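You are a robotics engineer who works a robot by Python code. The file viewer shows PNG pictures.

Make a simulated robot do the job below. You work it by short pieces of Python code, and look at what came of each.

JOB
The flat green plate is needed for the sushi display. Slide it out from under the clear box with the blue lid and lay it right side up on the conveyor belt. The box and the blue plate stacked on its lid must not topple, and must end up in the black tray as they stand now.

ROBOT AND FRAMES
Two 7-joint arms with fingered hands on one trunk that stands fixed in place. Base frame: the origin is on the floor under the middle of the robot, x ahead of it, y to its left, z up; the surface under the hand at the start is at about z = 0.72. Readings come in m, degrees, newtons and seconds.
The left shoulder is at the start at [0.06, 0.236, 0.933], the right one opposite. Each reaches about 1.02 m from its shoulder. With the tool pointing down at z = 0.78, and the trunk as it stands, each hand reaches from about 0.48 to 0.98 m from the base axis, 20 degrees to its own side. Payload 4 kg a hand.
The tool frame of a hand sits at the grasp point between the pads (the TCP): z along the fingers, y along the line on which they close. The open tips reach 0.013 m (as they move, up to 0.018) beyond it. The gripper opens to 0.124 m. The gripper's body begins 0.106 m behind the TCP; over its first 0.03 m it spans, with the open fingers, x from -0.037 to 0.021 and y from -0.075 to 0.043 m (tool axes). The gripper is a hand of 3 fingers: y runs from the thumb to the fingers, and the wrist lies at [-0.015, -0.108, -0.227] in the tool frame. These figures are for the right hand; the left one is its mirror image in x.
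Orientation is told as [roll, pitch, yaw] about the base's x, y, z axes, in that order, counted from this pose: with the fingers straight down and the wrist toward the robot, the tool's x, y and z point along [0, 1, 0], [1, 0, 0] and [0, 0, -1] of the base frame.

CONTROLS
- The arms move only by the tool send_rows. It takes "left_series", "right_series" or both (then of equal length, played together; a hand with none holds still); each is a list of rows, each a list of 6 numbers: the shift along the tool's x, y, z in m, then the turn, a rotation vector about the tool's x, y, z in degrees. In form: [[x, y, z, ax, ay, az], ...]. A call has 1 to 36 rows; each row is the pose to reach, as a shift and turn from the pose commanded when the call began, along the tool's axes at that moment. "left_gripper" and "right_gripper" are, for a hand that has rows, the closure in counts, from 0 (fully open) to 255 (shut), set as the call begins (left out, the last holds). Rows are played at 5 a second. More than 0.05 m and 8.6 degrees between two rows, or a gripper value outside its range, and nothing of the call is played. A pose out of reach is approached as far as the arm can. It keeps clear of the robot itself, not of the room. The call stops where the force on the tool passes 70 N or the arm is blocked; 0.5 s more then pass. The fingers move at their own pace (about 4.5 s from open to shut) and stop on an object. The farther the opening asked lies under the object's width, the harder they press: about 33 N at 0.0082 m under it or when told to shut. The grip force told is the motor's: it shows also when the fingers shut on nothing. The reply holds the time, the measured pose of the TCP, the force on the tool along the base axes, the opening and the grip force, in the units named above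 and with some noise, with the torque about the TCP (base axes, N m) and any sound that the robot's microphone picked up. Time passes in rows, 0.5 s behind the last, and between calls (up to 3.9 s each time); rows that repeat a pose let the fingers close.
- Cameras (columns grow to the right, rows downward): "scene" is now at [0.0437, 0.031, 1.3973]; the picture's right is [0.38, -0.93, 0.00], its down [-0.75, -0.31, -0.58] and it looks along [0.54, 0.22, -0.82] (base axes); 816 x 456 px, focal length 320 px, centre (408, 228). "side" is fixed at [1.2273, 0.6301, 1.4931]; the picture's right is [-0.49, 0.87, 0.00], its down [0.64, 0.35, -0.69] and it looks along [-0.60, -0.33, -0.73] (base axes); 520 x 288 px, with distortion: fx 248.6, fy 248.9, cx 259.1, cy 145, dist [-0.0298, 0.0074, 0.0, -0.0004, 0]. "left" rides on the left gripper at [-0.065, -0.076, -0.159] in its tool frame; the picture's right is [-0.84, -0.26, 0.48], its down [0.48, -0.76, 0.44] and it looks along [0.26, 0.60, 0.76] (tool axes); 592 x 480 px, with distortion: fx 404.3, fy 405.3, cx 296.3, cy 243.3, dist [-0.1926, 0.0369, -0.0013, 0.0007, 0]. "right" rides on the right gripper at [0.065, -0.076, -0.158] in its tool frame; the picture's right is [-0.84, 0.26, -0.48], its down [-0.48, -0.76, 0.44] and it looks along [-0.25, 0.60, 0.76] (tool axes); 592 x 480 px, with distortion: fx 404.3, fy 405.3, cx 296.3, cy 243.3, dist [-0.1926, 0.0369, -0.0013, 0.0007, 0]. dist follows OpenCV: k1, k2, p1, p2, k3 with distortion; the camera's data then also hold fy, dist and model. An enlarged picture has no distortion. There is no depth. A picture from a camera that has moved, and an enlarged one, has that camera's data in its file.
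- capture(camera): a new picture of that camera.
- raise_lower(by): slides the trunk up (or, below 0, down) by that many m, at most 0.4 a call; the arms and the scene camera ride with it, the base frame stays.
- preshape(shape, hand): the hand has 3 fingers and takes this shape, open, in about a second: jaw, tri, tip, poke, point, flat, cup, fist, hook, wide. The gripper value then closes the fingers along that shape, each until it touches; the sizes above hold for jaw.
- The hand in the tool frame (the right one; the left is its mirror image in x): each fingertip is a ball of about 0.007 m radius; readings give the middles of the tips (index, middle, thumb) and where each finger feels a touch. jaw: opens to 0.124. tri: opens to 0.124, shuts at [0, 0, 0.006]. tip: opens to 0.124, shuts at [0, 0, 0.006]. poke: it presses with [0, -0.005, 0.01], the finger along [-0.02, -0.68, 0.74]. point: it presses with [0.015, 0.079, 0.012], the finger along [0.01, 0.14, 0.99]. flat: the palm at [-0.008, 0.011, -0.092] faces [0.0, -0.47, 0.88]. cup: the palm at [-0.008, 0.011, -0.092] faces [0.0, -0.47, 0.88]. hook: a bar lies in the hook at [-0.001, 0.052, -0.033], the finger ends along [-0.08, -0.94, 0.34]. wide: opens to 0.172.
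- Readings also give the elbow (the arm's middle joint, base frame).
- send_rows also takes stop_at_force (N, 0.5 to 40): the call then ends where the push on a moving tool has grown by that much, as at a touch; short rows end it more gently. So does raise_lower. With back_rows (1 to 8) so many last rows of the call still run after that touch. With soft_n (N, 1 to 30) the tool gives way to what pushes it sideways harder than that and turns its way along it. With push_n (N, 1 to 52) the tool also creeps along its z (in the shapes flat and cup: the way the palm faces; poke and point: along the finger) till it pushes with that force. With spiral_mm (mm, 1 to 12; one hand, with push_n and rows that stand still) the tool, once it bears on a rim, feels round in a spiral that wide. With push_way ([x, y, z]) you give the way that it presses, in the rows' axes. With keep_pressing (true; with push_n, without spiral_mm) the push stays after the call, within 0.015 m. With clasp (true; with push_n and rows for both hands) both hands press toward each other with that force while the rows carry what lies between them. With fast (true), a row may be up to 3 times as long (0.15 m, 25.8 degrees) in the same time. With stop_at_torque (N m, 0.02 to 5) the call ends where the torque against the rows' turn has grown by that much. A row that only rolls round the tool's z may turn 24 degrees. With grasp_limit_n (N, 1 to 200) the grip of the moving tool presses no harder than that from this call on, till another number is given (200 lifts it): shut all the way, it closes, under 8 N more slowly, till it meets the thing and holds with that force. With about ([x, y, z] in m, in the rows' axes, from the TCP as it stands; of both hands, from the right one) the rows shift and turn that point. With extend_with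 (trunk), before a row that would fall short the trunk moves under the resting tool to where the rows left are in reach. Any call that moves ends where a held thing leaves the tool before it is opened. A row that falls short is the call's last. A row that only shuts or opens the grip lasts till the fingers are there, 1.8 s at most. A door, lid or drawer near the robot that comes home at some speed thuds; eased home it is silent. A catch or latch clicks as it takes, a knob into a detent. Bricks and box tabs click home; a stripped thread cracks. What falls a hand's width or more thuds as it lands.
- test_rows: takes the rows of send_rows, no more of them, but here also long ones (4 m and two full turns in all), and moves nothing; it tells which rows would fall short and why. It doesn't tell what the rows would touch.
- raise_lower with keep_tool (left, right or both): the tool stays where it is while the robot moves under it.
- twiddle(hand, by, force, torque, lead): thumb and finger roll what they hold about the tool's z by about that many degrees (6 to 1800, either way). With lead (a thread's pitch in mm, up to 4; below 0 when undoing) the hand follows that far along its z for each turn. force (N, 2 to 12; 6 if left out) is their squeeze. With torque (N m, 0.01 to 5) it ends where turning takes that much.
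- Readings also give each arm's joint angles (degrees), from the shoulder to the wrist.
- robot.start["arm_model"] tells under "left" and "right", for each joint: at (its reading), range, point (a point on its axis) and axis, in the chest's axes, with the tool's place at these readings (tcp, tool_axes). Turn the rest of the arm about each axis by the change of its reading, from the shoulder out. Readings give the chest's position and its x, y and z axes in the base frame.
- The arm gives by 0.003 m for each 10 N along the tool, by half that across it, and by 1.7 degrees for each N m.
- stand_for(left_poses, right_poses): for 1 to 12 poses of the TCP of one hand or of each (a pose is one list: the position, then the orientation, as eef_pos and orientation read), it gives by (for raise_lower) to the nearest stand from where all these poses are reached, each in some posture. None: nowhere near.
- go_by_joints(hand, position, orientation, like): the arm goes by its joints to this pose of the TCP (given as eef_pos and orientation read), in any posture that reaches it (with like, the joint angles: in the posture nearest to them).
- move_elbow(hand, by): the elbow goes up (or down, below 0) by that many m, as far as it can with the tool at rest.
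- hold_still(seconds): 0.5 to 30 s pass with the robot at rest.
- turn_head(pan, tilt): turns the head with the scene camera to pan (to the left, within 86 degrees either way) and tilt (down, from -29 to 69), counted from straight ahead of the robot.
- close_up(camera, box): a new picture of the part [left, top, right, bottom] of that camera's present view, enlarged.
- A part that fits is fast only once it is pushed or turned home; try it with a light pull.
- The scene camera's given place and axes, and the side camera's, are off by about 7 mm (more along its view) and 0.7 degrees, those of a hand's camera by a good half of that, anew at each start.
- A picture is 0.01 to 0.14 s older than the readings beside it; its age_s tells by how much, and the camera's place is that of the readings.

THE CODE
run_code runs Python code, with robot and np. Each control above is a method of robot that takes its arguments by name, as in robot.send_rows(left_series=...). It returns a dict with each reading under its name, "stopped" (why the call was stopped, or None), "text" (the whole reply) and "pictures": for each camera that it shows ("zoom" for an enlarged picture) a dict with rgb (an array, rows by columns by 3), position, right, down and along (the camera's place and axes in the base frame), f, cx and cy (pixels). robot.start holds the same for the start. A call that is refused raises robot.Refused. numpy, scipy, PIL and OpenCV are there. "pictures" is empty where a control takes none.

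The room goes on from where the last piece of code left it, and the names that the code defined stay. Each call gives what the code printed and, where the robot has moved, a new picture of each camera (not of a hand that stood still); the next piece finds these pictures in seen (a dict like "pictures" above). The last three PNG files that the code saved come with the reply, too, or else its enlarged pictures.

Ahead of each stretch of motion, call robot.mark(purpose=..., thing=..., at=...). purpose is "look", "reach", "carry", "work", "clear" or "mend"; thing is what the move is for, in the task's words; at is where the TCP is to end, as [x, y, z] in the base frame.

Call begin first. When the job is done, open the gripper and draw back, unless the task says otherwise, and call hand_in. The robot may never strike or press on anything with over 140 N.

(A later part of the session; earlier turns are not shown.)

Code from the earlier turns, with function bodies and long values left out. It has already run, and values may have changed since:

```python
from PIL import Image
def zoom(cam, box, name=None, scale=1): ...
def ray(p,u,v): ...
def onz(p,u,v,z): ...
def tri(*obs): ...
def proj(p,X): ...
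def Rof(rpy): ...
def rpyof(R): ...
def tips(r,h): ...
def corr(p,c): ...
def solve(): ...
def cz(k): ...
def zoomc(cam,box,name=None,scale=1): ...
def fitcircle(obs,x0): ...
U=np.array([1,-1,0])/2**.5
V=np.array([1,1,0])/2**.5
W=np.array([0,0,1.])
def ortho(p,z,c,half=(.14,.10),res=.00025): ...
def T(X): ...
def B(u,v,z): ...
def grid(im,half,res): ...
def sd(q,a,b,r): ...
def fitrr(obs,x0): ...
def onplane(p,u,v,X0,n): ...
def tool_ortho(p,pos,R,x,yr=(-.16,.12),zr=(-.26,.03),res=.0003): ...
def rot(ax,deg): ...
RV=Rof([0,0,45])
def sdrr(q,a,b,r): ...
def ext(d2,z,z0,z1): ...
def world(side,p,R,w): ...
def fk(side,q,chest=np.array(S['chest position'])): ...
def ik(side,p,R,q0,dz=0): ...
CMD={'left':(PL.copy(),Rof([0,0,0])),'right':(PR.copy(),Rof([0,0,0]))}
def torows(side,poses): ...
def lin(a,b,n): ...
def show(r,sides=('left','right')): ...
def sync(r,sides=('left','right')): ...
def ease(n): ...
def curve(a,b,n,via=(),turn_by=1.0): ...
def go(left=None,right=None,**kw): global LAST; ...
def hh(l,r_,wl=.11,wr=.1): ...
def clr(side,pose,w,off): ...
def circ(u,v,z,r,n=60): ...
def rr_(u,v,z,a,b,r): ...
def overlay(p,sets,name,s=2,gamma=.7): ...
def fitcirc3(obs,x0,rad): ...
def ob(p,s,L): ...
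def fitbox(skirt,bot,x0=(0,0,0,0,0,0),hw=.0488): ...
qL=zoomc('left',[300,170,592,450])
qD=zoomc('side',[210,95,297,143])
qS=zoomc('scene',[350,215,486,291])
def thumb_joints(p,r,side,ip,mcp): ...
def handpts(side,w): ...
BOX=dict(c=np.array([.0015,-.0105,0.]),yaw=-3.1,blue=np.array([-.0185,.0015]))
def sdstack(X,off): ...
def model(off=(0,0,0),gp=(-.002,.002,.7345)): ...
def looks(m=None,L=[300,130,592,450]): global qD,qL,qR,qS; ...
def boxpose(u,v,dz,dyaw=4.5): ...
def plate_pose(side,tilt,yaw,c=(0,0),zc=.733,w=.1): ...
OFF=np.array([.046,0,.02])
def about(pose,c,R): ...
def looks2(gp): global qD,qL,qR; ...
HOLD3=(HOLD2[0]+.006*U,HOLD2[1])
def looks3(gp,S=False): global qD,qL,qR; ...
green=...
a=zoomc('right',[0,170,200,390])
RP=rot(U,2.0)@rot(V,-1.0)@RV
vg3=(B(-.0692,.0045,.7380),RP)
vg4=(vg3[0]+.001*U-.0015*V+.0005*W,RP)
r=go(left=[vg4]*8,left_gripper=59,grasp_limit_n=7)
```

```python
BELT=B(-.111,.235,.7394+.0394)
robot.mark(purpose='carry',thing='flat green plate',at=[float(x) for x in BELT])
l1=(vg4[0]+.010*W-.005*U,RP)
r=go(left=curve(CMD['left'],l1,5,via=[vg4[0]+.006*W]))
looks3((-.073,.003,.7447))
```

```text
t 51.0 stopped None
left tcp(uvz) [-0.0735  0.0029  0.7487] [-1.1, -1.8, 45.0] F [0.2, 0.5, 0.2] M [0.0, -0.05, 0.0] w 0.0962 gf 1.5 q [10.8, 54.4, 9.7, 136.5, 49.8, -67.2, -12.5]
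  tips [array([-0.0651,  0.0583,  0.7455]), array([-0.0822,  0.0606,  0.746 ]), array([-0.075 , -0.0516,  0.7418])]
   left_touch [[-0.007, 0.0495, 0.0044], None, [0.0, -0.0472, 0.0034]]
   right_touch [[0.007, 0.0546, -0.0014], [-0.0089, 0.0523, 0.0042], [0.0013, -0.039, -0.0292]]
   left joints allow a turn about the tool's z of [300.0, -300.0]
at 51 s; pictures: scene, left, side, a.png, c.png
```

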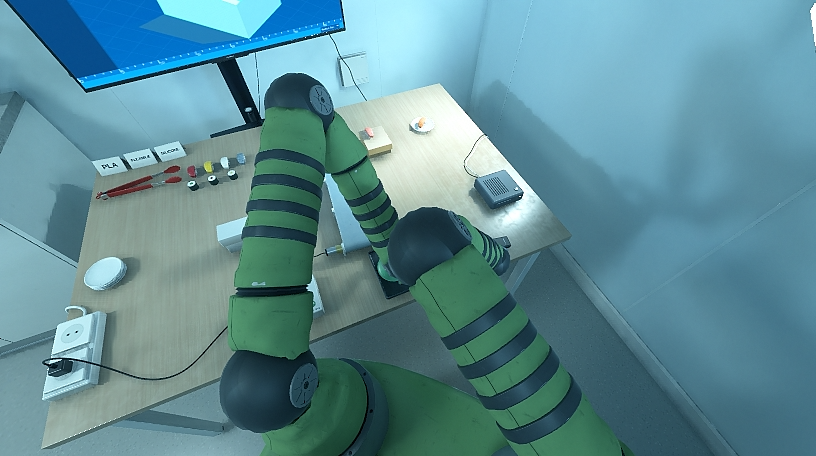

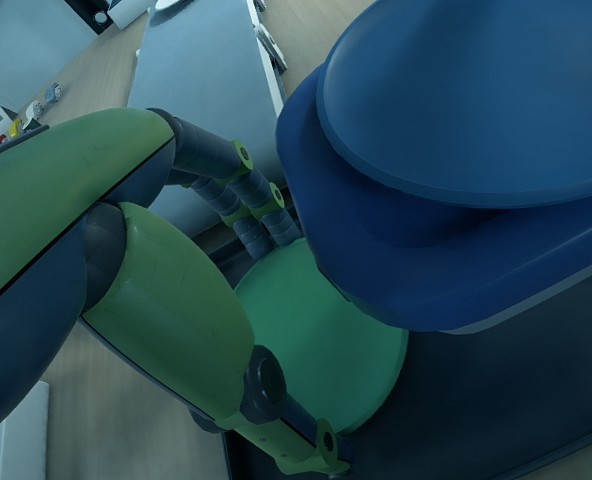

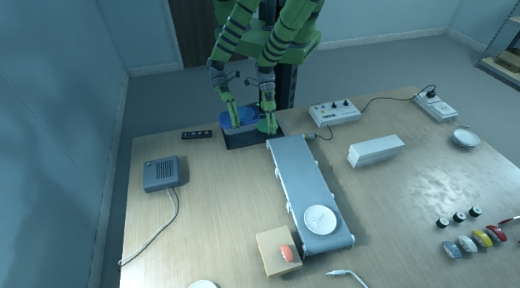

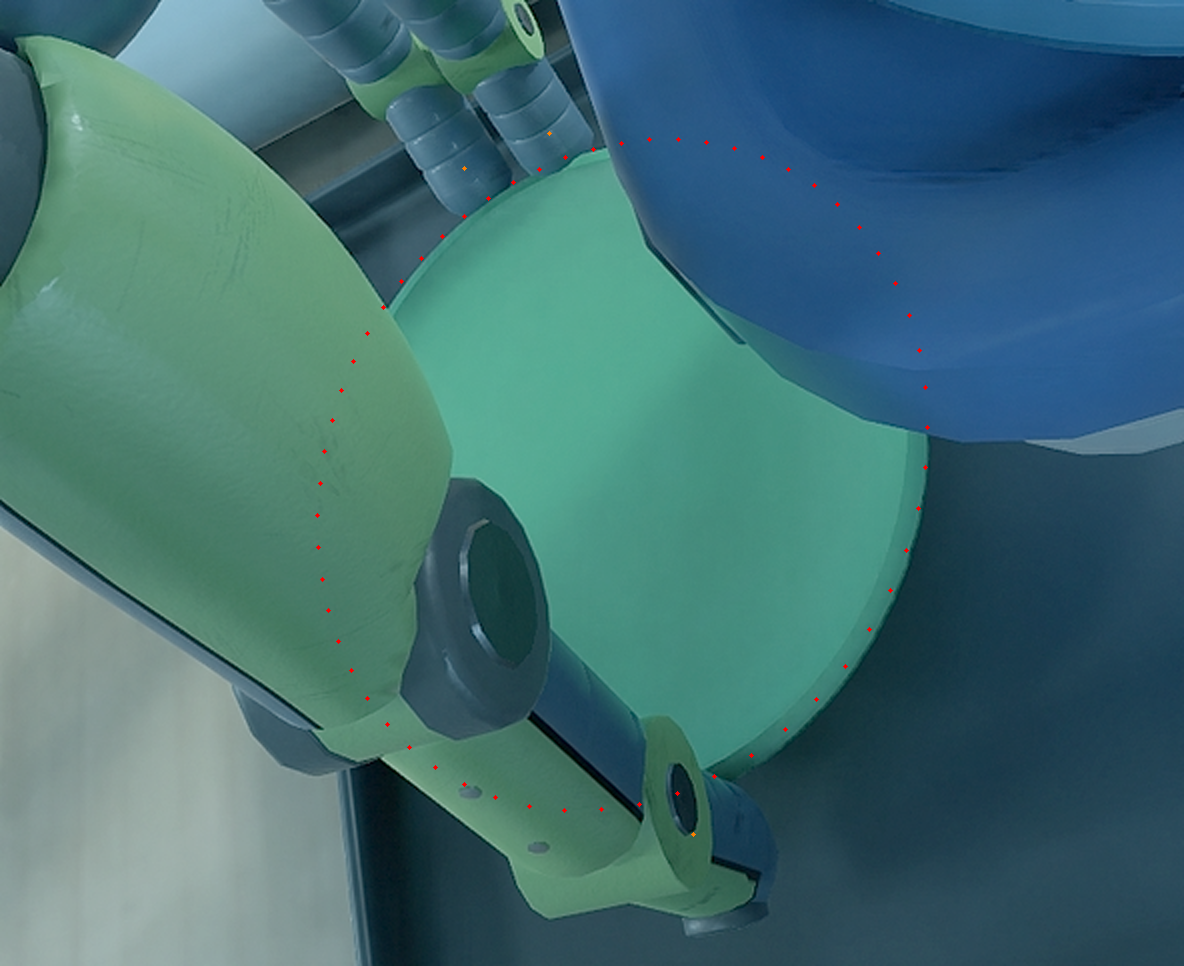

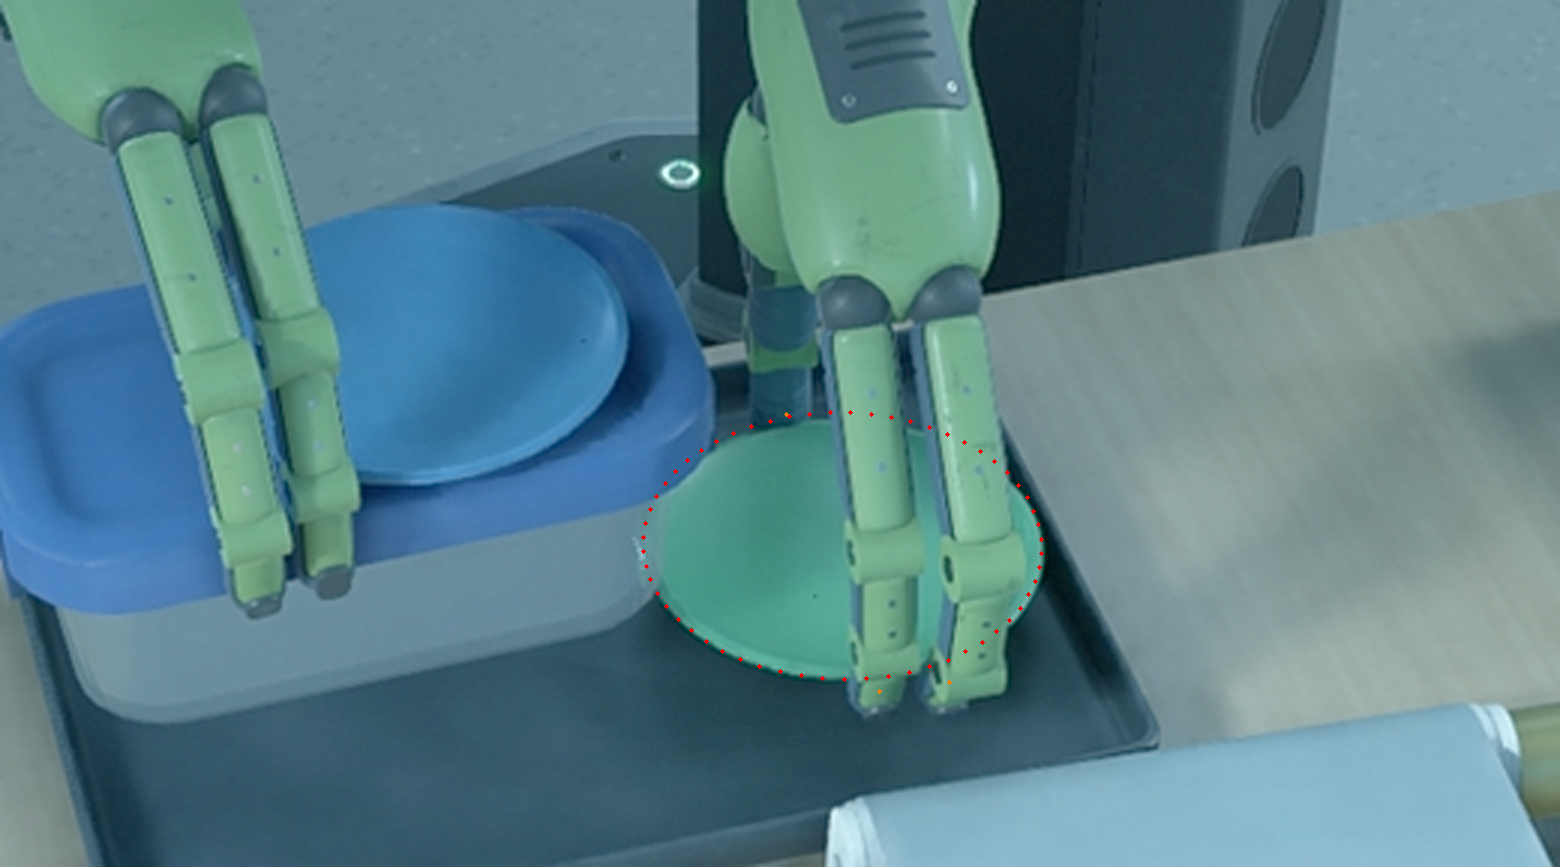

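```python
ims=[]
for i in range(3):
    r=robot.hold_still(seconds=0.6);LAST=r
    print(r['t'],r['left_grip_force'],r['left_grip_width'],r.get('left_touch'),r['left_fingertips'],r['left_mean force'])
    ims.append(zoomc('left',[220,200,420,480])['rgb'][:,110:480])
Image.fromarray(np.hstack(ims)).resize((370*3*3//2,483*3//2),Image.BICUBIC).save('a.png')
```

```text
51.6 5.6 0.0964 [[-0.0073, 0.0492, 0.0047], None, [0.0, -0.0485, 0.0044]] [[-0.0083, 0.0553, 0.0051], [0.0088, 0.0576, 0.0043], [0.0016, -0.0547, 0.0052]] [0.29, 0.01, -0.29]
52.2 1.8 0.0957 [[-0.0083, 0.0488, 0.0047], [0.0088, 0.0504, 0.0055], [-0.0011, -0.0498, 0.0039]] [[-0.0084, 0.0531, 0.005], [0.0086, 0.0557, 0.0049], [-0.0001, -0.055, 0.0058]] [-0.06, 0.1, -0.11]
52.8 3.0 0.0959 [[-0.0074, 0.0491, 0.005], [0.0084, 0.0497, 0.0064], [-0.0004, -0.0482, 0.0047]] [[-0.0081, 0.0546, 0.0051], [0.0092, 0.0578, 0.0038], [-0.0001, -0.055, 0.0058]] [-0.09, 0.07, -0.8]
at 53 s; pictures: scene, side, a.png
```

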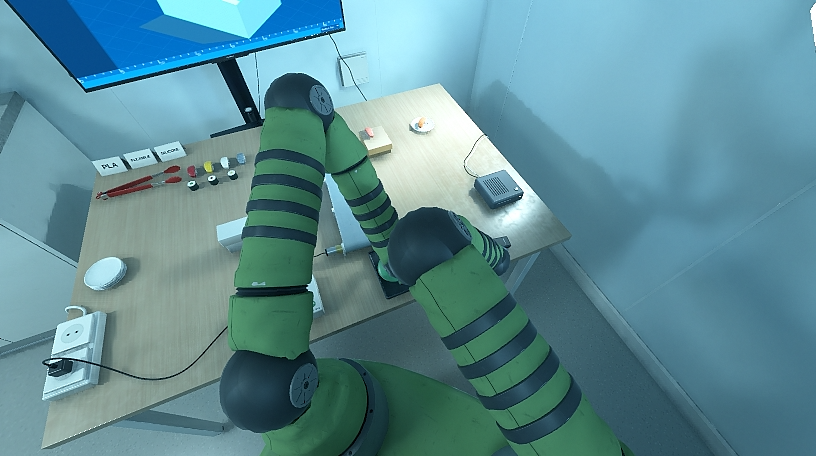

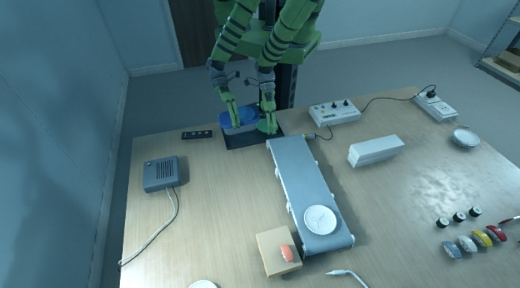

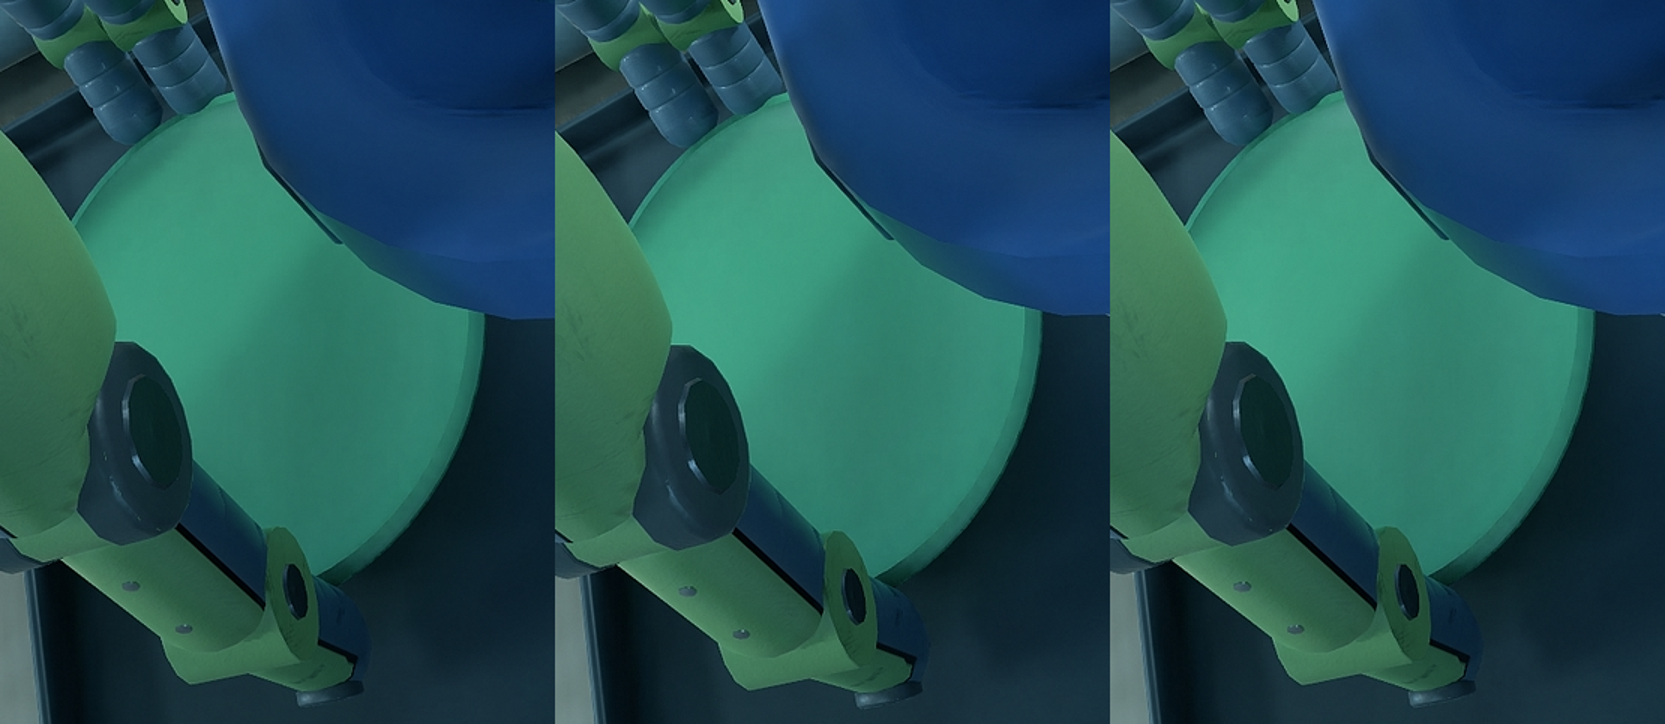

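```python
above=(B(-.111,.235,.786),RP)
Lp=curve(CMD['left'],above,22,via=[B(-.098,.003,.785),B(-.108,-.005,.805),B(-.112,.02,.80),B(-.113,.12,.795),B(-.112,.235,.802)])
for p,R in Lp[::2]:
    t=T(p);X=circ(t[0],t[1],t[2]-.004,.0505);a_,b_=sdstack(X,OFF+[.006,0,0])
    print(t,round(a_.min(),4),round(clr('left',(p,R),.097,OFF+[.006,0,0]),4),round(hh((p,R),HOLD3),3))
    assert a_.min()>.004 and (t[1]<.028 or t[2]>.7855)
robot.mark(purpose='carry',thing='flat green plate',at=[float(x) for x in BELT])
r=go(left=Lp)
def looks4(gp):
    global qL,qD,qS
    qL=zoomc('left',[100,130,530,480]);qD=zoomc('side',[255,135,342,183])
    m=[(circ(*gp,.0502),(255,0,0)),(tips(LAST,'left'),(255,128,0)),(np.linspace(B(-.1939,.1293,.7624),B(-.178,.35,.7624),20),(255,255,0)),(np.linspace(B(-.0451,.1182,.7624),B(-.030,.35,.7624),20),(255,255,0))]
    overlay(qL,m,'a.png');overlay(qD,m,'c.png',3)
looks4((-.111,.236,.781))
```

```text
[-0.0741  0.003   0.7499] 0.0096 0.0207 0.021
[-0.0811  0.0028  0.7603] 0.0101 0.0295 0.023
[-0.0936  0.0037  0.7792] 0.0205 0.0435 0.034
[-0.1053  0.0246  0.7946] 0.022 0.0594 0.061
[-0.1094  0.0595  0.7978] 0.0311 0.0642 0.092
[-0.111   0.0973  0.7981] 0.0531 0.0686 0.098
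[-0.1117  0.1351  0.7976] 0.0789 0.0847 0.11
[-0.1119  0.1704  0.7966] 0.1062 0.1069 0.123
[-0.1118  0.2006  0.795 ] 0.1316 0.1285 0.135
[-0.1115  0.2231  0.7923] 0.1513 0.141 0.145
[-0.1111  0.2345  0.7876] 0.1619 0.1442 0.149
t 57.8 stopped None
left tcp(uvz) [-0.1108  0.2344  0.787 ] [-1.2, -2.1, 45.0] F [-0.3, -0.7, -0.2] M [-0.05, -0.01, 0.01] w 0.0958 gf 2.5 q [21.7, 43.8, 1.3, 113.4, 50.3, -38.3, -37.9]
  tips [array([-0.1026,  0.2891,  0.7841]), array([-0.1203,  0.2906,  0.7836]), array([-0.1106,  0.1797,  0.7792])]
   left_touch [[-0.0083, 0.0483, 0.0048], [0.0092, 0.0497, 0.0058], [0.0002, -0.0482, 0.0055]]
   right_touch [[0.0092, 0.0566, -0.0008], [-0.0086, 0.0523, 0.0037], [0.0016, -0.0385, -0.0327]]
   left joints allow a turn about the tool's z of [240.0, -320.0]
at 58 s; pictures: scene, left, side, a.png, c.png
```

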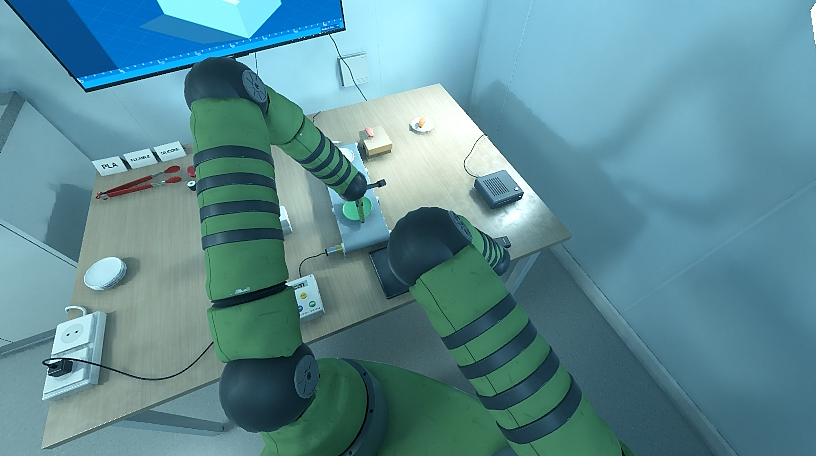

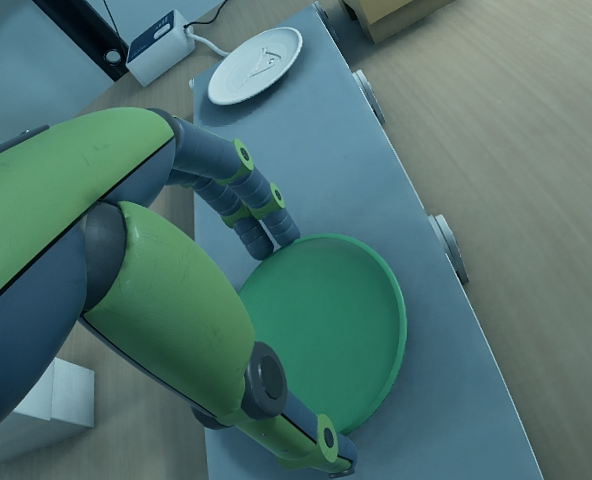

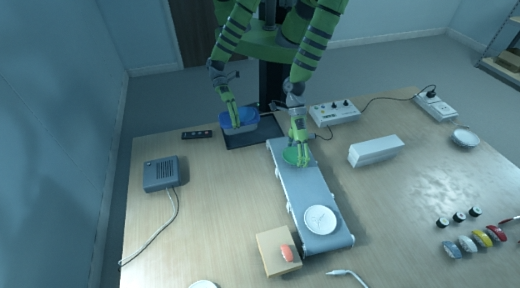

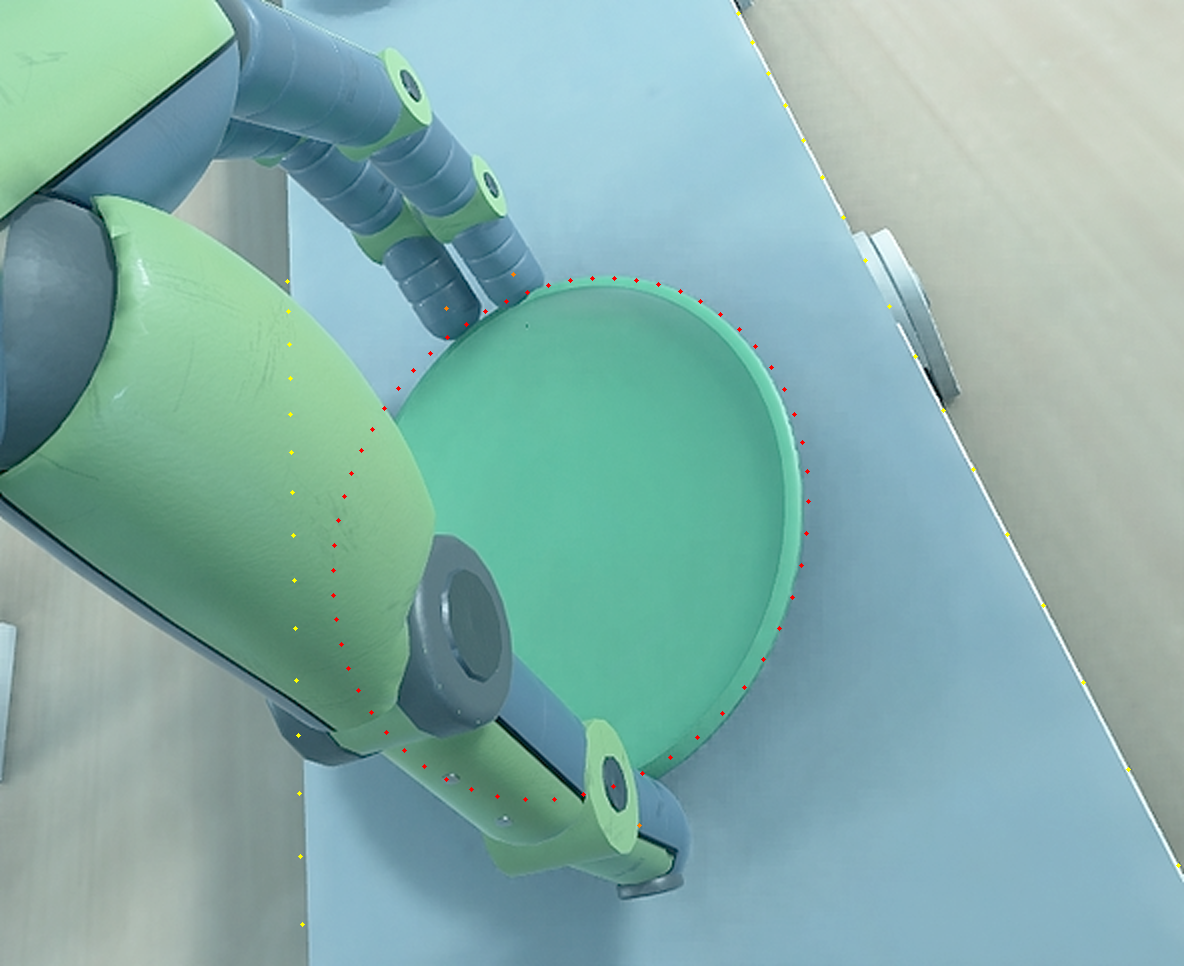

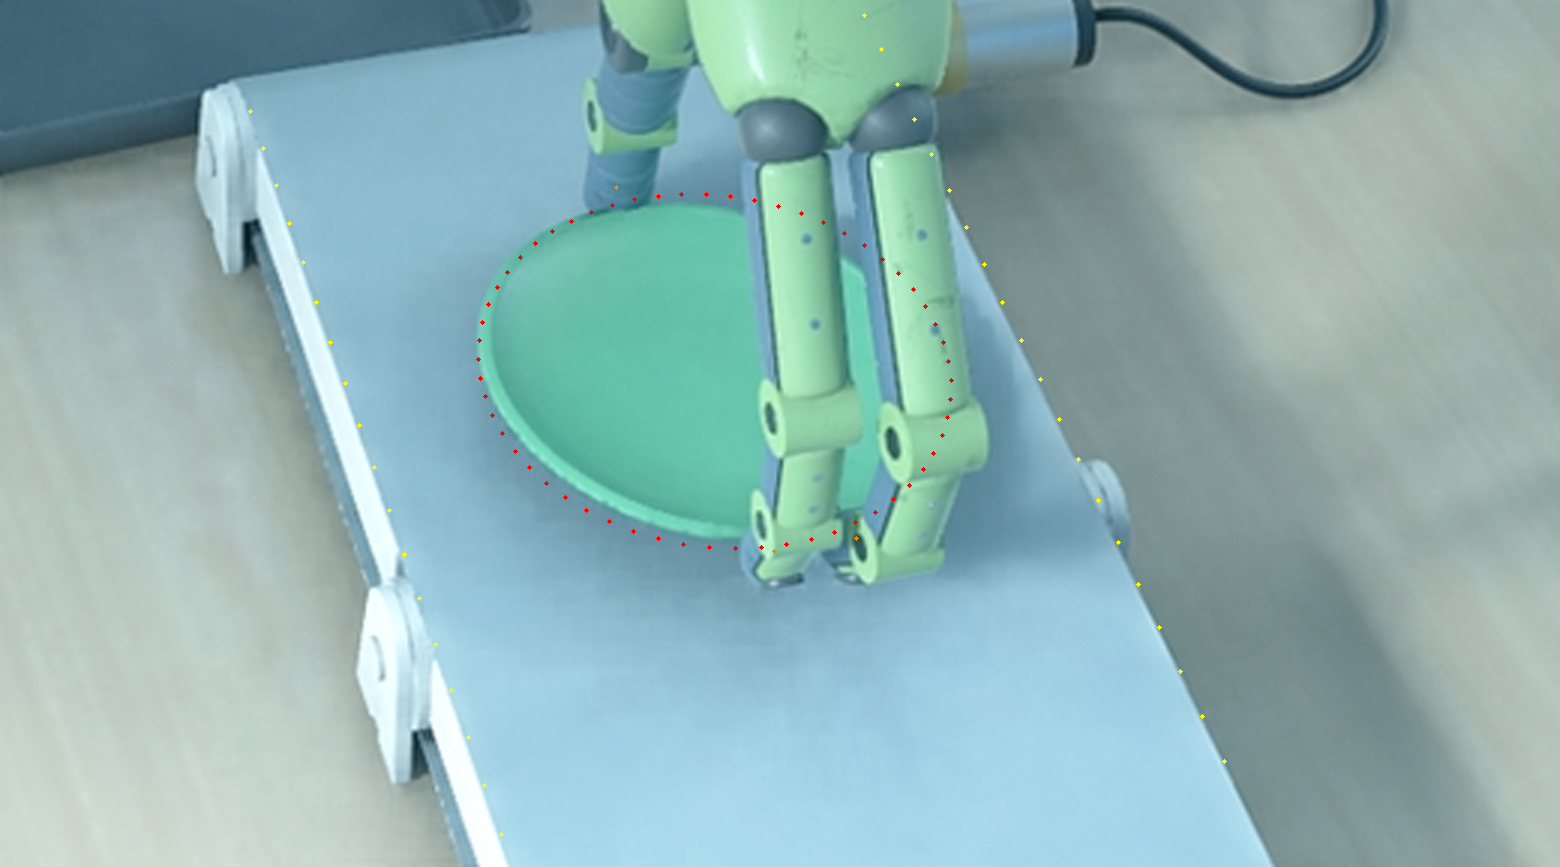

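```python
down=(B(-.111,.235,.778),rot(V,-1.0)@RV)
robot.mark(purpose='carry',thing='flat green plate',at=[float(x) for x in down[0]])
r=go(left=curve(CMD['left'],down,6),stop_at_force=2.0)
robot.mark(purpose='clear',thing='flat green plate',at=[float(x) for x in CMD['left'][0]])
r=go(left=[CMD['left']]*2,left_gripper=20,grasp_limit_n=20)
looks4((-.111,.236,.7744))
qR=zoomc('right',[0,100,420,480]);overlay(qR,[],'b.png')
```

```text
t 59.7 stopped None
left tcp(uvz) [-0.1124  0.2344  0.7791] [-0.8, -0.2, 45.0] F [-0.4, -0.2, 1.2] M [-0.05, 0.01, 0.02] w 0.096 gf 1.7 q [21.4, 44.6, 0.5, 111.9, 52.8, -36.1, -40.2]
  tips [array([-0.1042,  0.289 ,  0.7743]), array([-0.1219,  0.2904,  0.7739]), array([-0.1122,  0.1794,  0.7731])]
   left_touch [[-0.0081, 0.0485, 0.0048], [0.0077, 0.0496, 0.0041], [-0.0001, -0.0475, 0.0036]]
   right_touch [[0.0074, 0.0553, -0.0014], [-0.0086, 0.0519, 0.0042], [0.002, -0.0395, -0.0301]]
   left joints allow a turn about the tool's z of [230.0, -320.0]
t 61.1 stopped None
left tcp(uvz) [-0.1126  0.2345  0.7788] [-0.8, -0.2, 45.1] F [0.2, -0.8, 0.4] M [0.0, -0.01, 0.01] w 0.1139 gf 0.0 q [21.5, 44.7, 0.5, 111.9, 52.7, -36.1, -40.2]
  tips [array([-0.1039,  0.2985,  0.7741]), array([-0.1208,  0.2987,  0.7749]), array([-0.1126,  0.1699,  0.7747])]
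   left_mean force [0.02, 0.07, 0.28]
   right_mean force [-0.21, -0.04, -1.55]
   right_touch [[0.0081, 0.0535, -0.001], [-0.0085, 0.0521, 0.0044], [0.0025, -0.0401, -0.0288]]
   left joints allow a turn about the tool's z of [230.0, -320.0]
at 61 s; pictures: scene, left, side, a.png, c.png, b.png
```

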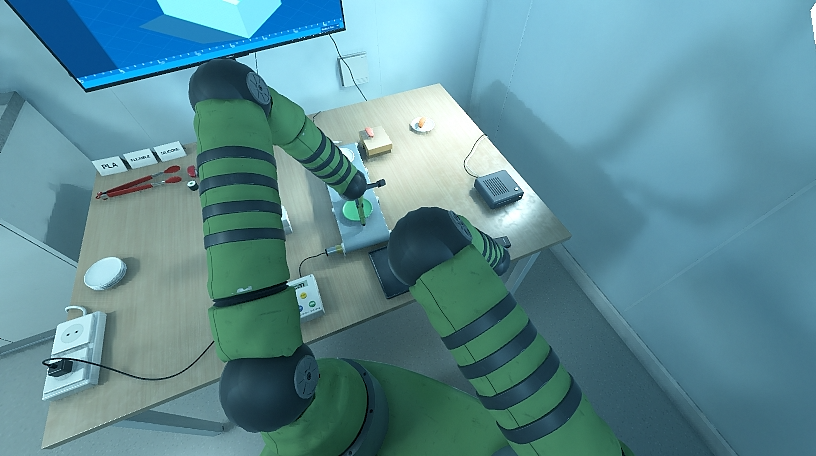

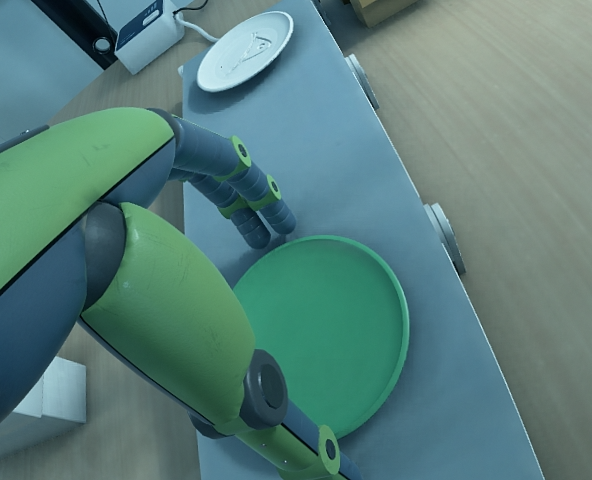

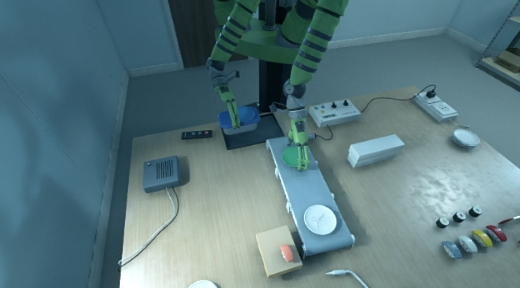

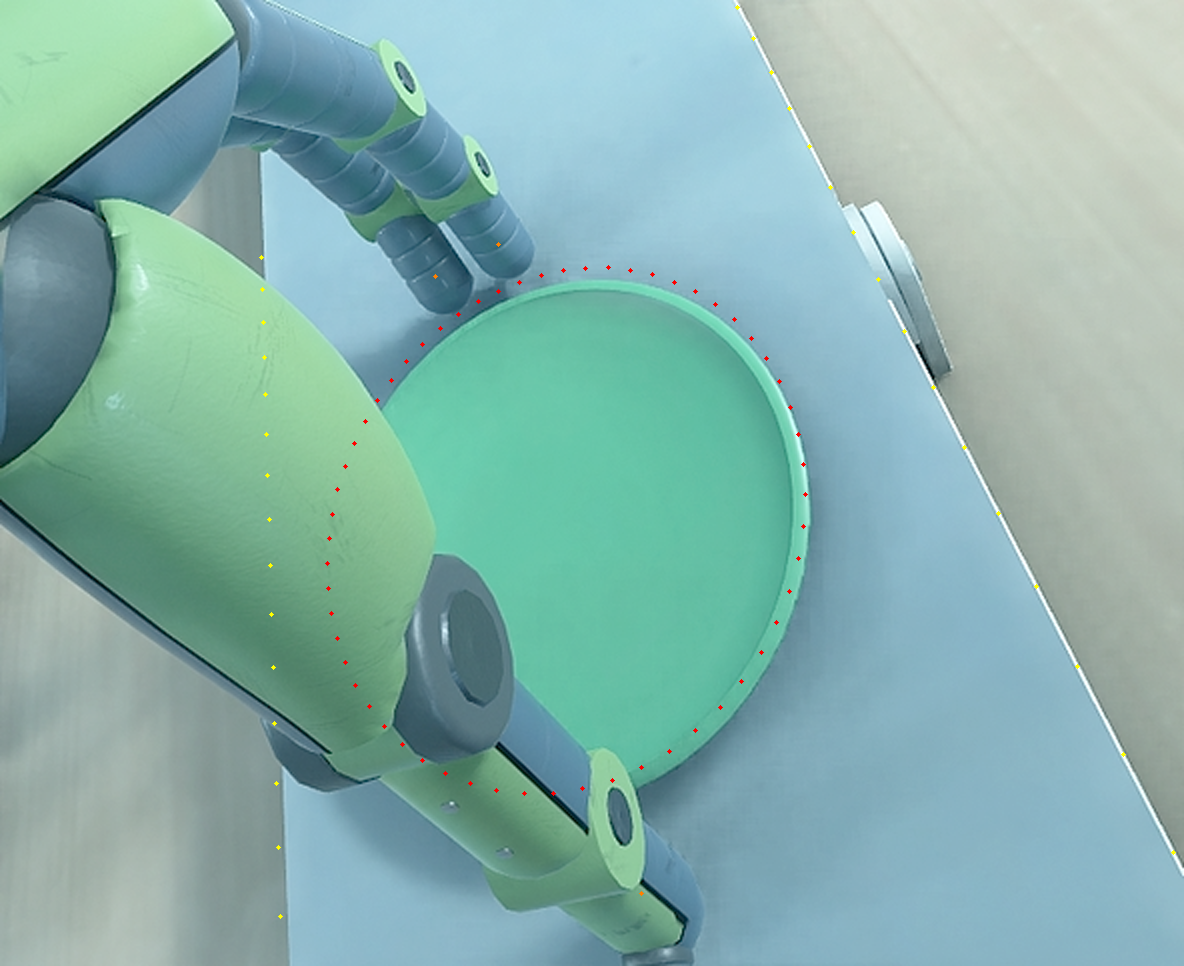

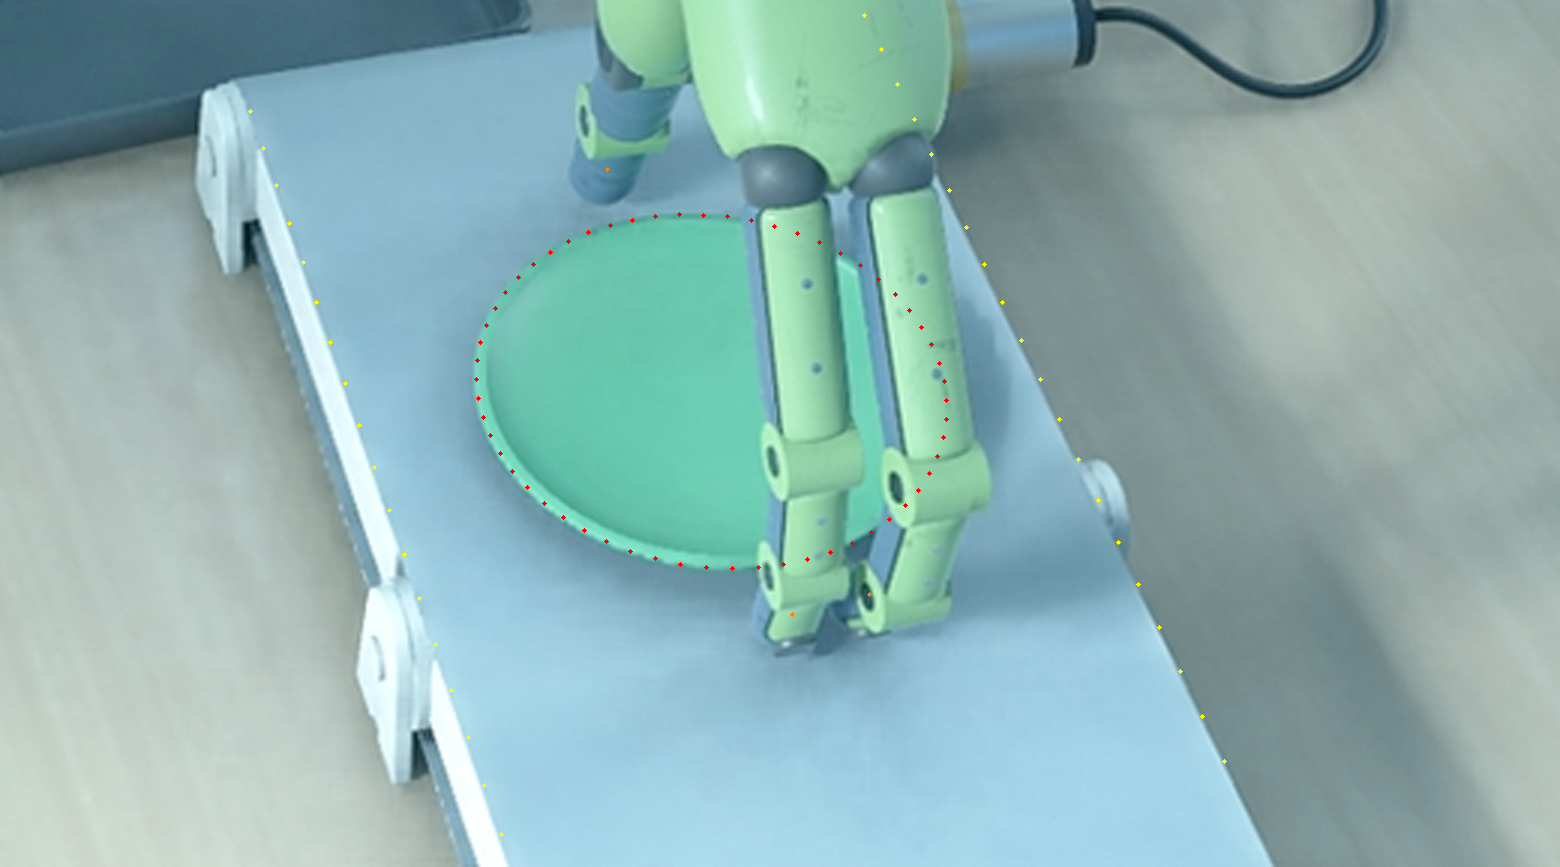

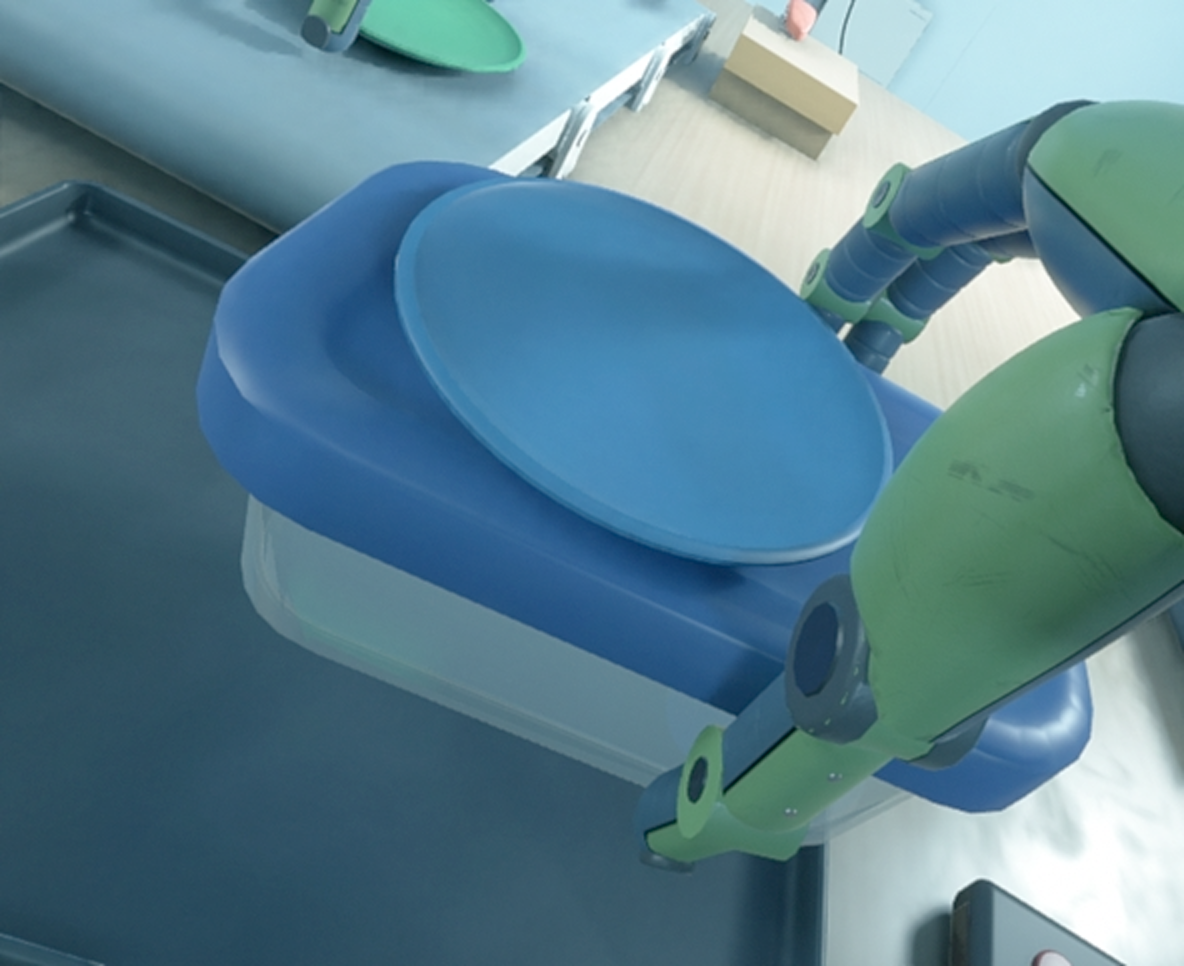

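```python
SET=(HOLD3[0]-.052*U-.032*W,HOLD3[1])
robot.mark(purpose='carry',thing='clear box with the blue lid',at=[float(x) for x in SET[0]])
Rp=curve(CMD['right'],(SET[0]+.008*W,SET[1]),12,via=[HOLD3[0]-.045*U-.005*W])
Lw=(B(-.10,.125,.84),RV)
Lp=curve(CMD['left'],Lw,12,via=[B(-.111,.235,.83),B(-.111,.235,.85)])
print([T(p) for p,_ in Lp[:5]],hh(Lw,SET))
r=go(left=Lp,right=Rp)
BOX.update(c=np.zeros(3),yaw=0,blue=np.array([-.0185,.002]))
def looks5(dz):
    global qL,qR,qD
    qL=zoomc('left',[300,240,592,480]);qR=zoomc('right',[0,100,420,480]);qD=zoomc('side',[210,95,297,143])
    m=model((0,0,dz));m.pop(1);m.append((rr_(BOX['c'][0],BOX['c'][1],.74+dz,.0725,.0371,.0237),(255,0,0)))
    overlay(qL,m,'a.png');overlay(qR,m,'b.png');overlay(qD,m,'c.png',3)
looks5(-.004)
```

```text
[array([-0.111 ,  0.235 ,  0.7811]), array([-0.111 ,  0.2349,  0.7896]), array([-0.1109,  0.2344,  0.8025]), array([-0.1106,  0.2313,  0.8183]), array([-0.1096,  0.2206,  0.8327])] 0.10030810638559985
t 64.0 stopped None
left tcp(uvz) [-0.1003  0.1243  0.8415] [0.0, -0.3, 45.1] F [-1.0, 0.6, -0.2] M [-0.02, 0.02, -0.04] w 0.1139 gf 0.2 q [13.8, 34.8, 3.8, 129.5, 58.8, -45.3, -35.9]
  tips [array([-0.0916,  0.1882,  0.8368]), array([-0.1085,  0.1885,  0.8378]), array([-0.1003,  0.0596,  0.8373])]
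right tcp(uvz) [ 0.0218 -0.0013  0.7737] [3.2, -22.4, 45.0] F [0.3, 0.0, -2.2] M [-0.03, -0.02, 0.02] w 0.0967 gf 15.2 q [-69.4, 87.4, -44.5, 113.2, -15.2, -60.0, 43.2]
  tips [array([0.0131, 0.0507, 0.7907]), array([0.0313, 0.0523, 0.79  ]), array([ 0.0215, -0.048 ,  0.7463])]
   right_touch [[0.0075, 0.0532, -0.0014], [-0.0092, 0.0512, 0.0046], [0.0022, -0.0413, -0.0283]]
   left joints allow a turn about the tool's z of [260.0, -310.0]
   right joints allow a turn about the tool's z of [70.0, -170.0]
at 64 s; pictures: scene, right, left, side, a.png, b.png, c.png
```

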